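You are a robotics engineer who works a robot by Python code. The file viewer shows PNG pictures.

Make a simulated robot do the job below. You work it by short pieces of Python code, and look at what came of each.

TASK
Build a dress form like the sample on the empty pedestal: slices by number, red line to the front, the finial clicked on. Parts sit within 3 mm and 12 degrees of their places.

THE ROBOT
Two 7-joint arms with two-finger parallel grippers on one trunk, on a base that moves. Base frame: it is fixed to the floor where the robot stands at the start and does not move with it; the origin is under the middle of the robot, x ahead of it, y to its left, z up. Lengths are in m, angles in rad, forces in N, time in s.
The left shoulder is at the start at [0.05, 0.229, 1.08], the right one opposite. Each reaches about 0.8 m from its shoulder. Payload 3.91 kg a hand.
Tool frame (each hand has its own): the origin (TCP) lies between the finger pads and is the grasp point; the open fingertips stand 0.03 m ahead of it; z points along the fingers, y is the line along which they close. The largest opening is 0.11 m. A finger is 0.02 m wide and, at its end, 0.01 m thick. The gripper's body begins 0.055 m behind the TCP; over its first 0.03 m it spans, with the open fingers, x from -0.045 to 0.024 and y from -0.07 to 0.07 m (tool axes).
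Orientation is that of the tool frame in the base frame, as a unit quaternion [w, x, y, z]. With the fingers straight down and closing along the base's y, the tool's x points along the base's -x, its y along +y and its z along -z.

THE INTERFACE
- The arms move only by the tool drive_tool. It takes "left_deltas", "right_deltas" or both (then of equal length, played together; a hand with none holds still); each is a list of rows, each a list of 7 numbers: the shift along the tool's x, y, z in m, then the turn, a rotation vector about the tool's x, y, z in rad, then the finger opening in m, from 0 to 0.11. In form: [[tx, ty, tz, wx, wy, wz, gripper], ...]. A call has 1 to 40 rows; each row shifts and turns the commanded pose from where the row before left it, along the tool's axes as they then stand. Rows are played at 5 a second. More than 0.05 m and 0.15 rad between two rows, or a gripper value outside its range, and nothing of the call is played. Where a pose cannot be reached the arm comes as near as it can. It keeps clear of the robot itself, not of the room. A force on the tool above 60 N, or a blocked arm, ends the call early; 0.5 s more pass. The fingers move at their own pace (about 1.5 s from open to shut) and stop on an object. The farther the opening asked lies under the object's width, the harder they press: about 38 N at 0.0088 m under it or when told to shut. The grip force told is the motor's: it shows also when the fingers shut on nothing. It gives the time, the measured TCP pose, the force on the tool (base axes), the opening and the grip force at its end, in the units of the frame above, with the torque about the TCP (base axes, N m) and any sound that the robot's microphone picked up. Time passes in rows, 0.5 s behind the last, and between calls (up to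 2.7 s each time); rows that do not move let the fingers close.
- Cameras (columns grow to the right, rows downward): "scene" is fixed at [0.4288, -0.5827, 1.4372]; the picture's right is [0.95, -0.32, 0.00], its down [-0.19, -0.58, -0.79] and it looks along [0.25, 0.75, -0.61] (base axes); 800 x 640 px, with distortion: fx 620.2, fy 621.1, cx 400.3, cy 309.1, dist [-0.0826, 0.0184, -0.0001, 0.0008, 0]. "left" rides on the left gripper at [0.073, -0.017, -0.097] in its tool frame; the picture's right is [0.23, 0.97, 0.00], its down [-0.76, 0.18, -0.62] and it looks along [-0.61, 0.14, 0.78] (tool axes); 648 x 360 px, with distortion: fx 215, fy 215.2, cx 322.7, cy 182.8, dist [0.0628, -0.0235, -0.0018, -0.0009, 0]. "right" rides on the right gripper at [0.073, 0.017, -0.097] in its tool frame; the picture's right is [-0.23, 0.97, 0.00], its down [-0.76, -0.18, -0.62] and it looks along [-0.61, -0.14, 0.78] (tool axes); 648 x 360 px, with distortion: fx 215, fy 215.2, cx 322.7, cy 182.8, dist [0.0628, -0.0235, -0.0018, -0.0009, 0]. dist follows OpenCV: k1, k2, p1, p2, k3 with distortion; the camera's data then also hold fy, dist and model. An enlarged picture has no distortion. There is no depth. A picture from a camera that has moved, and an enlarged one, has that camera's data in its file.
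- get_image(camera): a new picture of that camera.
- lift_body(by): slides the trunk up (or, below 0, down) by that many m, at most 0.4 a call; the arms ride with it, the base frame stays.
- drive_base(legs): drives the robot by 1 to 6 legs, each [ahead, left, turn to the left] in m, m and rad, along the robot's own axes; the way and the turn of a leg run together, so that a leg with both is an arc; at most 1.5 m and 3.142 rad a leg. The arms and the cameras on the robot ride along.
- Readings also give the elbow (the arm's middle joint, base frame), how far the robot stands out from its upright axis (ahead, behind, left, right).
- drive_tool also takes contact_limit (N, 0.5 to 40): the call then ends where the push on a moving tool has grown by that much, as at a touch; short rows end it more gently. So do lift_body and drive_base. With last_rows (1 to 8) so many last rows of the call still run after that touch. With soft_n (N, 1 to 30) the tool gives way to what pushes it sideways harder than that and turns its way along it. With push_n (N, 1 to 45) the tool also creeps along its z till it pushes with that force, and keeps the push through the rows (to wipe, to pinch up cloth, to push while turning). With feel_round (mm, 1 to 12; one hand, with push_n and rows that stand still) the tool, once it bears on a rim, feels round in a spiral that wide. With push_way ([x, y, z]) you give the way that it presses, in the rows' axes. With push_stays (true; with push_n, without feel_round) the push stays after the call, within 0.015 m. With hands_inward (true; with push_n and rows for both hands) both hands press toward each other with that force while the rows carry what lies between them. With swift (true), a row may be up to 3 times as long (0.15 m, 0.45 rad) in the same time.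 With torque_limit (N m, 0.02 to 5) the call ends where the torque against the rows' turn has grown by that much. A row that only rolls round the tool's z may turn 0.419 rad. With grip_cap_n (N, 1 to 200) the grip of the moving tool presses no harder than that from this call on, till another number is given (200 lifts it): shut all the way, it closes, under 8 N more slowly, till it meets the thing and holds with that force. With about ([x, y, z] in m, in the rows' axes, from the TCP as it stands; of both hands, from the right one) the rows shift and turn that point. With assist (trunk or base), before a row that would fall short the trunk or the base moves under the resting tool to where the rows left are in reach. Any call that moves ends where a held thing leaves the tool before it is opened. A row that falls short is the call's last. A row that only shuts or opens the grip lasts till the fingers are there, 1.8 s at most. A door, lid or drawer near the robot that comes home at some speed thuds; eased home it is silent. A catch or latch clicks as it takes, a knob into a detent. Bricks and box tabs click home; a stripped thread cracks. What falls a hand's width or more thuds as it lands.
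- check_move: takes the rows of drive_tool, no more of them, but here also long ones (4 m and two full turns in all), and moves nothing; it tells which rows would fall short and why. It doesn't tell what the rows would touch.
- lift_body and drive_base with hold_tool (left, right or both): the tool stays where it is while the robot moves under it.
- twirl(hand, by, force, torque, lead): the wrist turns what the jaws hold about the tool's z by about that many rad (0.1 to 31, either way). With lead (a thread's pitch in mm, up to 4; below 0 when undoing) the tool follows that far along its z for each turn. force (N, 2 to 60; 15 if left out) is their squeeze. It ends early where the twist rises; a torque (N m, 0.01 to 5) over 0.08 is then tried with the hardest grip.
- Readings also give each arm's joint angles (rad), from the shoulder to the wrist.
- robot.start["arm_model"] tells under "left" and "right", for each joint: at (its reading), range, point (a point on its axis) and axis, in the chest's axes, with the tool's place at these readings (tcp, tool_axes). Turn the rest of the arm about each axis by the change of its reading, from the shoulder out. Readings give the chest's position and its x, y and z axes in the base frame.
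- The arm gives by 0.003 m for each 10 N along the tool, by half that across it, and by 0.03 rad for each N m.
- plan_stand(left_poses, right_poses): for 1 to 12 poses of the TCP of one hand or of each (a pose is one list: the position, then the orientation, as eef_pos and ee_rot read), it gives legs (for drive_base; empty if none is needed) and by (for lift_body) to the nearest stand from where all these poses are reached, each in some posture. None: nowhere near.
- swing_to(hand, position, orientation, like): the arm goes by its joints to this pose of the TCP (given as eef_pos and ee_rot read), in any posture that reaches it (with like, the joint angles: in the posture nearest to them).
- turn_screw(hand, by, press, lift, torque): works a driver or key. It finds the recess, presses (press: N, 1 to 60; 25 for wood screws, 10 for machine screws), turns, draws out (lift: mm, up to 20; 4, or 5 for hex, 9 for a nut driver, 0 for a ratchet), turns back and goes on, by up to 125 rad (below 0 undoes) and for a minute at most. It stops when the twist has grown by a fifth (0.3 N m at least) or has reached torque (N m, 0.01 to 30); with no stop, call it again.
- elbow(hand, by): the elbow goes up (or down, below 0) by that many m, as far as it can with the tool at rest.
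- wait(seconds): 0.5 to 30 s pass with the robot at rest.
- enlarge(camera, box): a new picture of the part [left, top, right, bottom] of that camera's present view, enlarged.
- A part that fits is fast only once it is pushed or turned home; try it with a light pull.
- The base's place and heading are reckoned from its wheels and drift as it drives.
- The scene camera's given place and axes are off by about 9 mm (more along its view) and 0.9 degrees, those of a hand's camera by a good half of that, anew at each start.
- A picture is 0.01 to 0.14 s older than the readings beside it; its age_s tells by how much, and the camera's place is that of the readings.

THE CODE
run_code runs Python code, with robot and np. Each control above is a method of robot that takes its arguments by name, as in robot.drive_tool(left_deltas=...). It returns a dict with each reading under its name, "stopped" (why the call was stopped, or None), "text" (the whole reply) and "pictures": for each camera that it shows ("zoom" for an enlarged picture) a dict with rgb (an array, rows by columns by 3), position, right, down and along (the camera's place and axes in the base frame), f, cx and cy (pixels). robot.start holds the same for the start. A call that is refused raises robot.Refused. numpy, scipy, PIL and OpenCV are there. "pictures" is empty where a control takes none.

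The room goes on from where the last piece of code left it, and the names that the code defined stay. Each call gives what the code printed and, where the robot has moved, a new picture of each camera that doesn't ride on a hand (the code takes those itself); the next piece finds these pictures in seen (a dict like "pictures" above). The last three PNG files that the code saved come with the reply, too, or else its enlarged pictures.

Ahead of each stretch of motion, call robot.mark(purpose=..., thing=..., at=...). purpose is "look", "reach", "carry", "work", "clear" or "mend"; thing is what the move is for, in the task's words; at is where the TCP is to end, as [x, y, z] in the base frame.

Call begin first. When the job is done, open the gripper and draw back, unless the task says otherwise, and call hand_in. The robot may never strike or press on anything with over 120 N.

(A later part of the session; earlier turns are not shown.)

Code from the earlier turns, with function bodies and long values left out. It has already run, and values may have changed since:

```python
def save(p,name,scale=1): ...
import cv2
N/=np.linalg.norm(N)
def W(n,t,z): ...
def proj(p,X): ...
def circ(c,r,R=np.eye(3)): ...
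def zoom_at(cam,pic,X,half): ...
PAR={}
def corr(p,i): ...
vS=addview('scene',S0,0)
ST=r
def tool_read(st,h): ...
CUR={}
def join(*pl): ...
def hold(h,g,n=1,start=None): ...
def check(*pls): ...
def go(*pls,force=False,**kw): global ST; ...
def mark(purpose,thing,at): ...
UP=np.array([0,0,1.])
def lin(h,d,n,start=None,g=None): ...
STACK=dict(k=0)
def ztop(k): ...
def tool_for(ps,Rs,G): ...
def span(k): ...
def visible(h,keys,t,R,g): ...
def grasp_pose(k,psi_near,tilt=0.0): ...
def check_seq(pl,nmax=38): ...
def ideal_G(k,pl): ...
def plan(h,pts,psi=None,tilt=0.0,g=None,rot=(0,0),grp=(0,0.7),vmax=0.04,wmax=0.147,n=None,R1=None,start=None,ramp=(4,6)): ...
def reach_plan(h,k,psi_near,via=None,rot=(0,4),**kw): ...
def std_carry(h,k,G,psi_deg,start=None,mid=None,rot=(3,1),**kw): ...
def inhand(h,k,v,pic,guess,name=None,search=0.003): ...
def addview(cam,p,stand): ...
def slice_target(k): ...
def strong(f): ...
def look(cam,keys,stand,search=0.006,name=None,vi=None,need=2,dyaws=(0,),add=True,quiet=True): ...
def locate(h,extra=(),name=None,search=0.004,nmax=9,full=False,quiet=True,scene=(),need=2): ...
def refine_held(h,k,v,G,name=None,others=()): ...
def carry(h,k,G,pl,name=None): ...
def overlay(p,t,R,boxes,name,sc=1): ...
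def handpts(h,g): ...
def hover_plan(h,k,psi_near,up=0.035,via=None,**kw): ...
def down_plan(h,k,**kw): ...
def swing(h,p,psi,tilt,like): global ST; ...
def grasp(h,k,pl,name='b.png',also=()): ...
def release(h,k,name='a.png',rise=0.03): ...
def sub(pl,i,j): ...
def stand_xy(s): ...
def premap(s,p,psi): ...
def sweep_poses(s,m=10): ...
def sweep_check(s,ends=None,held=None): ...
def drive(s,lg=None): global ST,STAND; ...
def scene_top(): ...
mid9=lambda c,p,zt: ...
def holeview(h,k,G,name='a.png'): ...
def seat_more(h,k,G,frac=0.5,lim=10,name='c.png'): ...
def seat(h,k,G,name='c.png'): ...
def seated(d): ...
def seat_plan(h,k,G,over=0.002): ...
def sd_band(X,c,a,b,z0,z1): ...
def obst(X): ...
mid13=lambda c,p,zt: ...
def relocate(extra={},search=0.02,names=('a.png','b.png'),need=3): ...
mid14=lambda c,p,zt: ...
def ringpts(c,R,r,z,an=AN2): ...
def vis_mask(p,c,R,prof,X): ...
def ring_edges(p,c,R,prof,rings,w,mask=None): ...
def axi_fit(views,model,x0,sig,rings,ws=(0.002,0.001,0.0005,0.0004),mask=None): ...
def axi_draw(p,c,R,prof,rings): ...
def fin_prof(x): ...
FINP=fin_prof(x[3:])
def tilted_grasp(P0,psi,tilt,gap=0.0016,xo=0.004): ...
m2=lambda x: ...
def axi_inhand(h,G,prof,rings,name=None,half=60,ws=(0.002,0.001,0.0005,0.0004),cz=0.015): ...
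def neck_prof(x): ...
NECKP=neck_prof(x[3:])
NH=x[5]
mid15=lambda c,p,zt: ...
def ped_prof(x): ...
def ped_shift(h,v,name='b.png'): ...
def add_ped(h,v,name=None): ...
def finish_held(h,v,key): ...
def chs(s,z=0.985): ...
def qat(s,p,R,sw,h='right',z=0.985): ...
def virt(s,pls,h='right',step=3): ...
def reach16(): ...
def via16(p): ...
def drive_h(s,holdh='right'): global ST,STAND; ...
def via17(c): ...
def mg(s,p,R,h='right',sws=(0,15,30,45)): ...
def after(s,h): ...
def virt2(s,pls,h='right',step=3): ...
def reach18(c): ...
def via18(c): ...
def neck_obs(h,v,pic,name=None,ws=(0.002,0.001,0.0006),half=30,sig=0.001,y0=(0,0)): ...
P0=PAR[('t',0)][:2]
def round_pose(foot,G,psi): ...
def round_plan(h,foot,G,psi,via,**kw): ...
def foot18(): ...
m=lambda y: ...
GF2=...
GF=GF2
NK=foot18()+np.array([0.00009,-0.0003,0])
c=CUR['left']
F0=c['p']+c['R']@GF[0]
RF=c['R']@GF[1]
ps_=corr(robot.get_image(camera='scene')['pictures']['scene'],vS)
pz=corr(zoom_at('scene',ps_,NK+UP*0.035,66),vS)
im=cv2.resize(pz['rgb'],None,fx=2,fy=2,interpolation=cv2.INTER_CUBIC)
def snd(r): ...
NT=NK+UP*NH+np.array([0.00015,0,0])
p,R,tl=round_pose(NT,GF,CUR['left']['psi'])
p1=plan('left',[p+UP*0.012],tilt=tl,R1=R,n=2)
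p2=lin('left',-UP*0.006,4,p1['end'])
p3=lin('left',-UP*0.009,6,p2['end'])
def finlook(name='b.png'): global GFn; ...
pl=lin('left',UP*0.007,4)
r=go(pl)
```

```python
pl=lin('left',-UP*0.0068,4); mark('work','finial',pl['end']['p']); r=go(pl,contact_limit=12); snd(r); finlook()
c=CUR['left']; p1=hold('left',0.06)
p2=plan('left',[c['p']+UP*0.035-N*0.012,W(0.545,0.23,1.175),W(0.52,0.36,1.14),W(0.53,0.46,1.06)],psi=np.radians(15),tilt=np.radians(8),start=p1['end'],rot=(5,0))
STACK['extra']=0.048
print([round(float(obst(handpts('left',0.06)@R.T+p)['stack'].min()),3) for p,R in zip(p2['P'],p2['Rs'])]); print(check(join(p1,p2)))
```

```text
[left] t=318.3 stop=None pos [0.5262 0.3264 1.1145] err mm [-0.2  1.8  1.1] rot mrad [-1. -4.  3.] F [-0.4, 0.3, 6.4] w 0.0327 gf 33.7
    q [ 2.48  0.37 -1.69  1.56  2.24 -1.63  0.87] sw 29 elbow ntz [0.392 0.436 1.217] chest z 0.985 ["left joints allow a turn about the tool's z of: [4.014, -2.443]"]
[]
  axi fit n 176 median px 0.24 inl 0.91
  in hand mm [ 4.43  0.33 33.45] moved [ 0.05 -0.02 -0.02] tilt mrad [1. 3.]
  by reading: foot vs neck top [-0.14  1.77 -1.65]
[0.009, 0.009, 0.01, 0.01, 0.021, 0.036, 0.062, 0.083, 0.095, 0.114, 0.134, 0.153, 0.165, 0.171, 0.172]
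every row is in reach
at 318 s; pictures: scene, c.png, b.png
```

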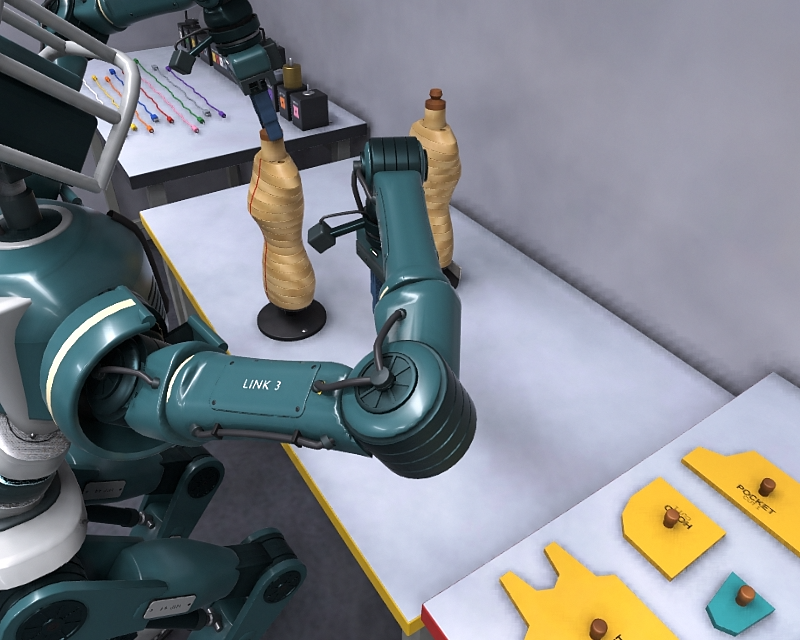

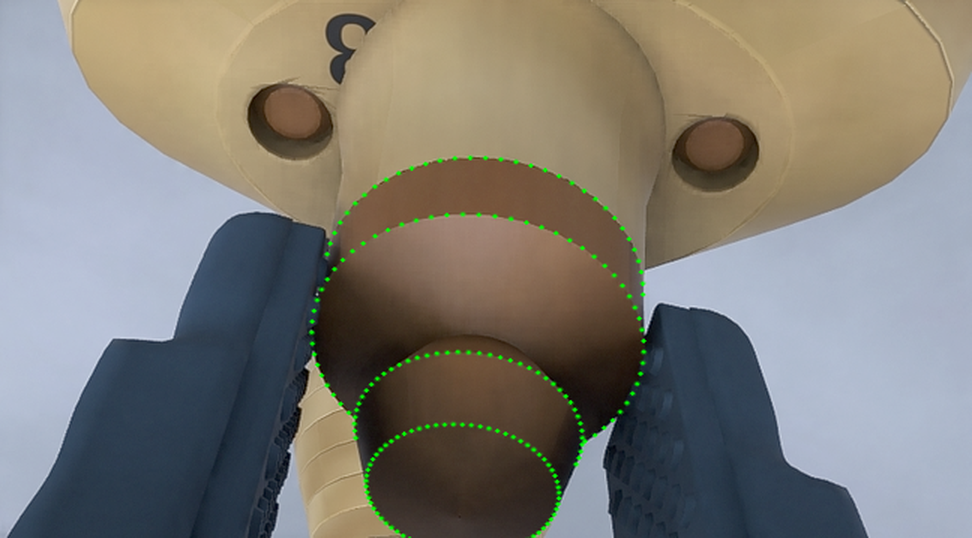

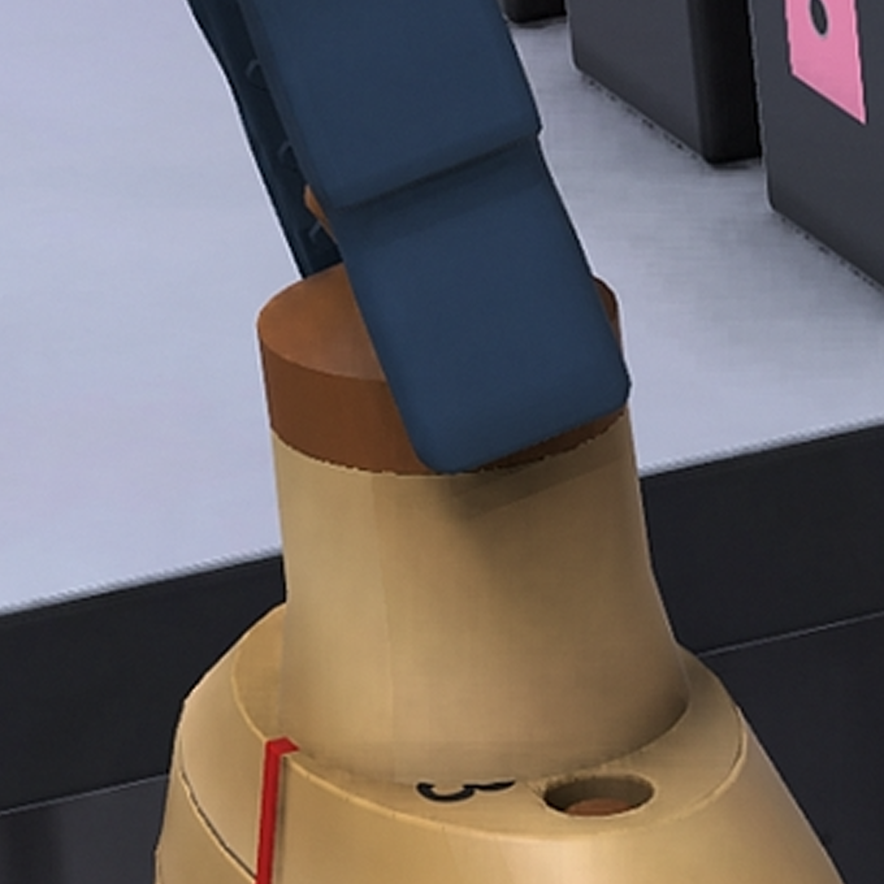

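```python
c=CUR['left']; p1=hold('left',0.066)
p2=plan('left',[c['p']+UP*0.04-N*0.012,W(0.545,0.225,1.18),W(0.52,0.36,1.14),W(0.53,0.46,1.06)],psi=np.radians(15),tilt=np.radians(8),start=p1['end'],rot=(5,0),vmax=0.036)
print([round(float(obst(handpts('left',0.066)@R.T+p)['stack'].min()),3) for p,R in zip(p2['P'],p2['Rs'])])
mark('clear','finial',p2['end']['p']); r=go(join(p1,p2)); snd(r)
z=robot.enlarge(camera='scene',box=[150,100,470,356])['pictures']['zoom']; save(z['rgb'],'a.png',1.5)
for h,nm in [('left','b.png'),('right','c.png')]: save(robot.get_image(camera=h)['pictures'][h]['rgb'],nm,1.5)
```

```text
[0.012, 0.012, 0.013, 0.012, 0.023, 0.031, 0.048, 0.073, 0.085, 0.097, 0.115, 0.135, 0.152, 0.163, 0.169, 0.17]
[left] t=322.6 stop=None pos [0.3972 0.58   1.0594] err mm [ 0.2  1.3 -0.6] rot mrad [-1.  4. -1.] F [-1.0, 0.9, 0.5] w 0.0658 gf 0.1
    q [ 2.48  1.12 -1.81  1.81  2.04 -1.92  0.58] sw -6 elbow ntz [0.28  0.599 1.1  ] chest z 0.984 ["left joints allow a turn about the tool's z of: [3.491, -2.443]"]
[]
at 323 s; pictures: scene, a.png, b.png, c.png
```

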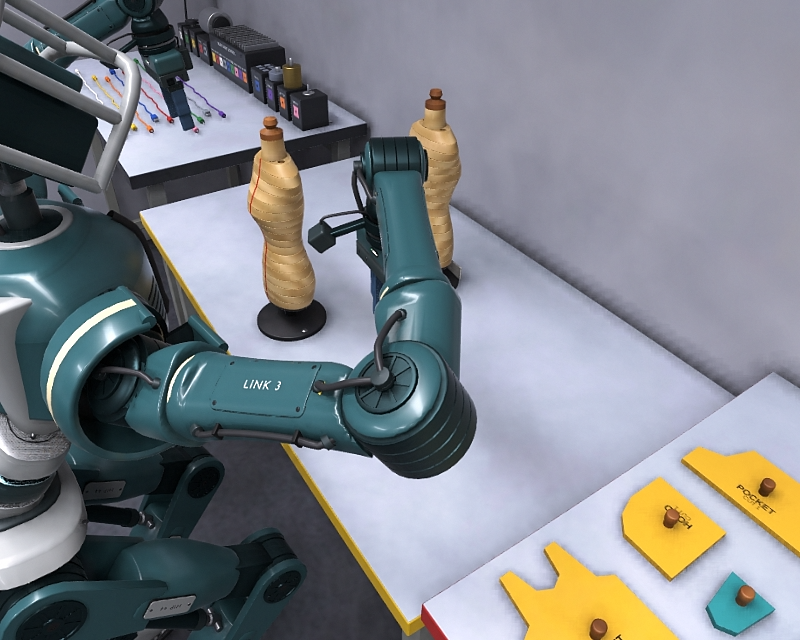

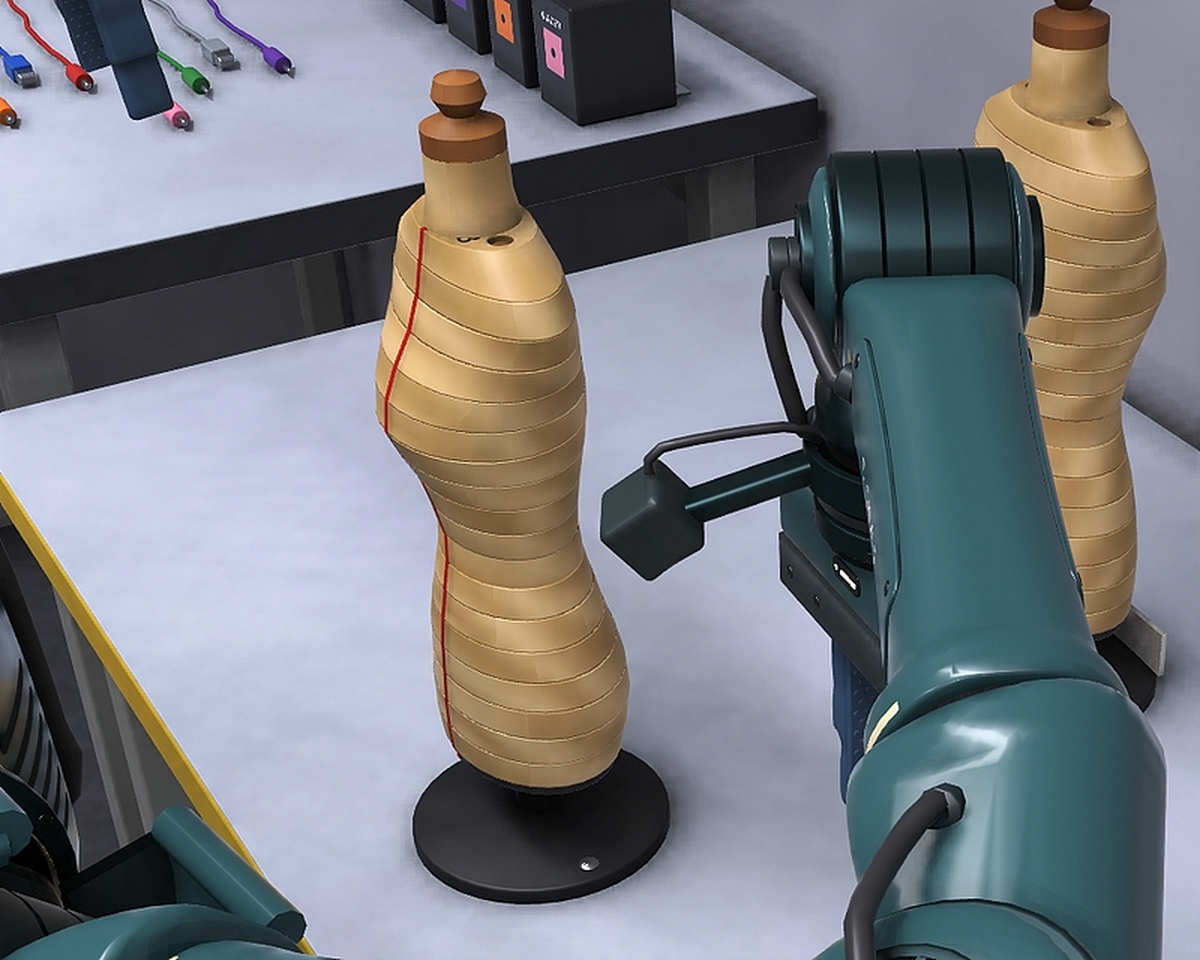

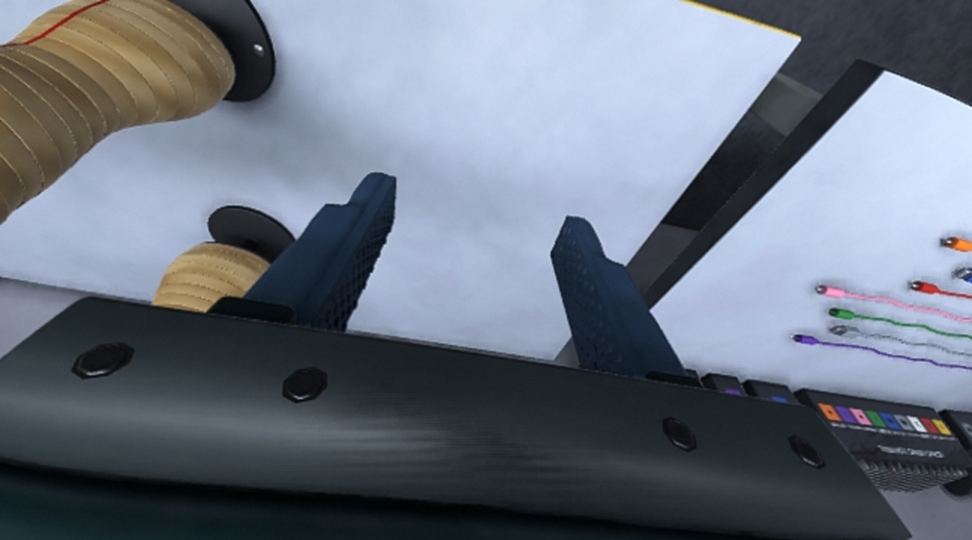

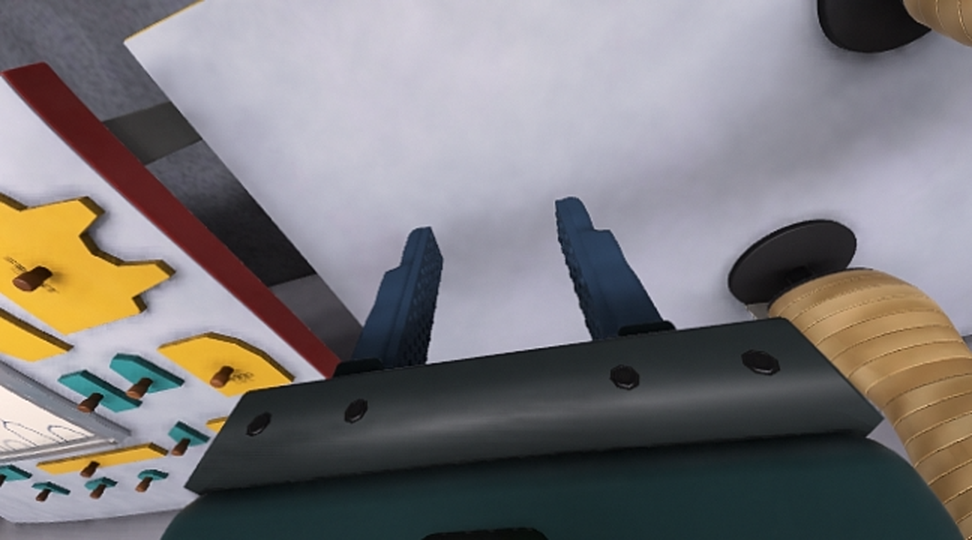

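```python
scene_top()
ps_=corr(robot.get_image(camera='scene')['pictures']['scene'],vS); top=np.r_[P0,ztop(18)+NH]
pz=corr(zoom_at('scene',ps_,top,66),vS); al=ps_['along'].copy(); 
d=top-ps_['position']; u=np.cross(d,UP); u/=np.linalg.norm(u)
m=lambda y:(top+u*y[0]+UP*y[1],np.eye(3),FINP)
y=axi_fit([pz],m,[0,0],np.array([0.003,0.003]),[0,1,3,4]); print('finial vs its place: across, up (mm)',np.round(y*1e3,2))
print('slices vs pedestal axis mm',[round(float(np.linalg.norm(PAR[('s',k)][:2]-P0)*1e3),1) for k in range(1,19)])
print('deg',[round(float(np.degrees((PAR[('s',k)][3]-PAR[('t',0)][3]+np.pi)%(2*np.pi)-np.pi)),1) for k in range(1,19)])
z=robot.enlarge(camera='scene',box=[225,255,345,351])['pictures']['zoom']; save((255*(z['rgb']/255.)**0.7).astype(np.uint8),'a.png',1)
save(axi_draw(pz,*m(y),[0,1,3,4]),'b.png',1)
save(np.hstack([robot.start['pictures']['scene']['rgb'],ps_['rgb']]),'c.png',1)
```

```text
scene sees 1 of slice 18 [ 0.04 -0.39 -0.42]
  axi fit n 205 median px 0.25 inl 0.97
finial vs its place: across, up (mm) [ 0.23 -0.41]
slices vs pedestal axis mm [0.2, 0.4, 0.9, 1.3, 1.1, 0.7, 1.2, 0.7, 1.0, 1.5, 1.8, 0.4, 0.6, 0.7, 1.1, 1.1, 0.5, 0.4]
deg [-0.5, -0.7, -0.1, -0.3, -0.2, -0.4, -0.3, -0.7, -0.4, 0.3, -0.4, -0.4, -0.3, -0.1, -0.3, 0.0, -0.2, 0.1]
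at 323 s; pictures: a.png, b.png, c.png
```

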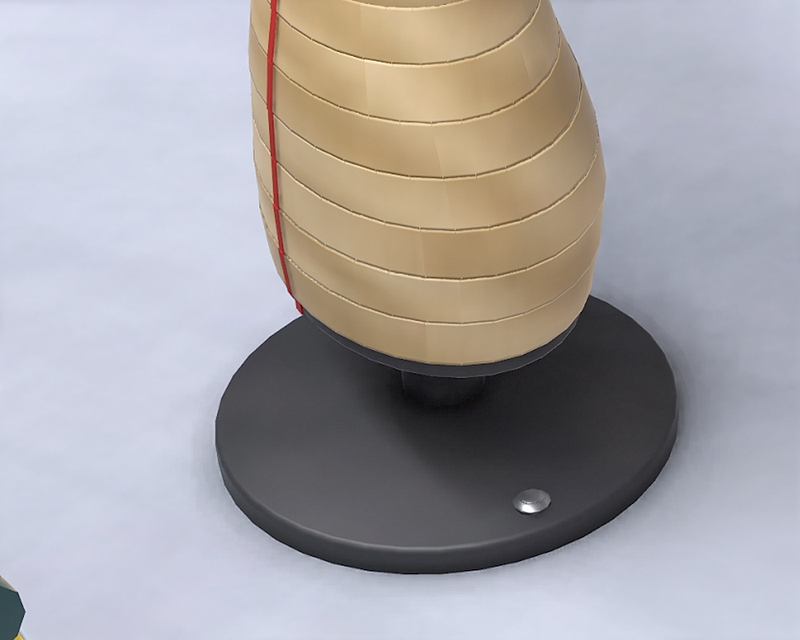

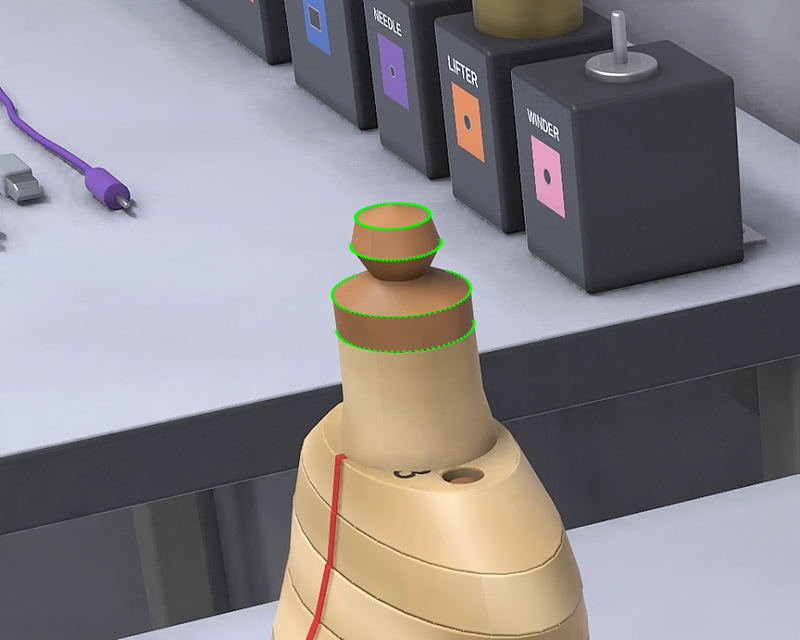

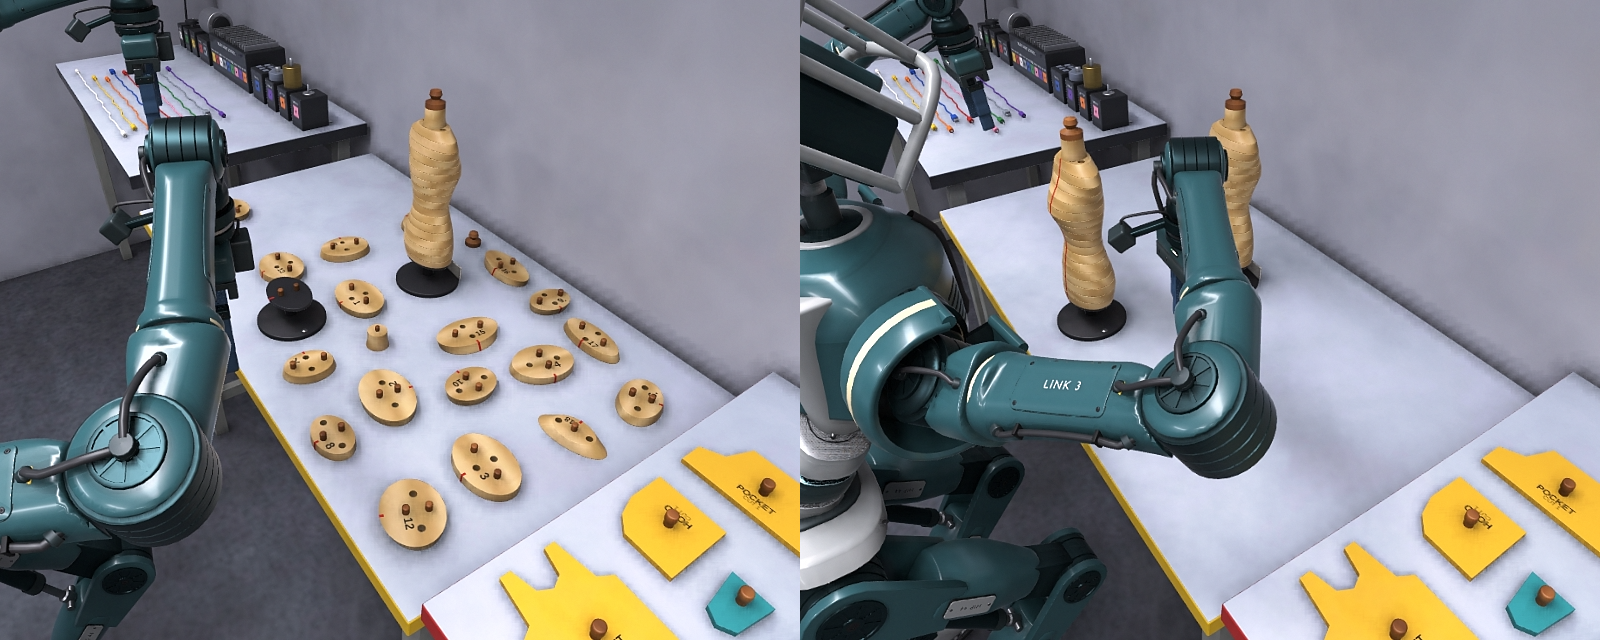

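Request:
hand_in()

```text
Handed in.
```

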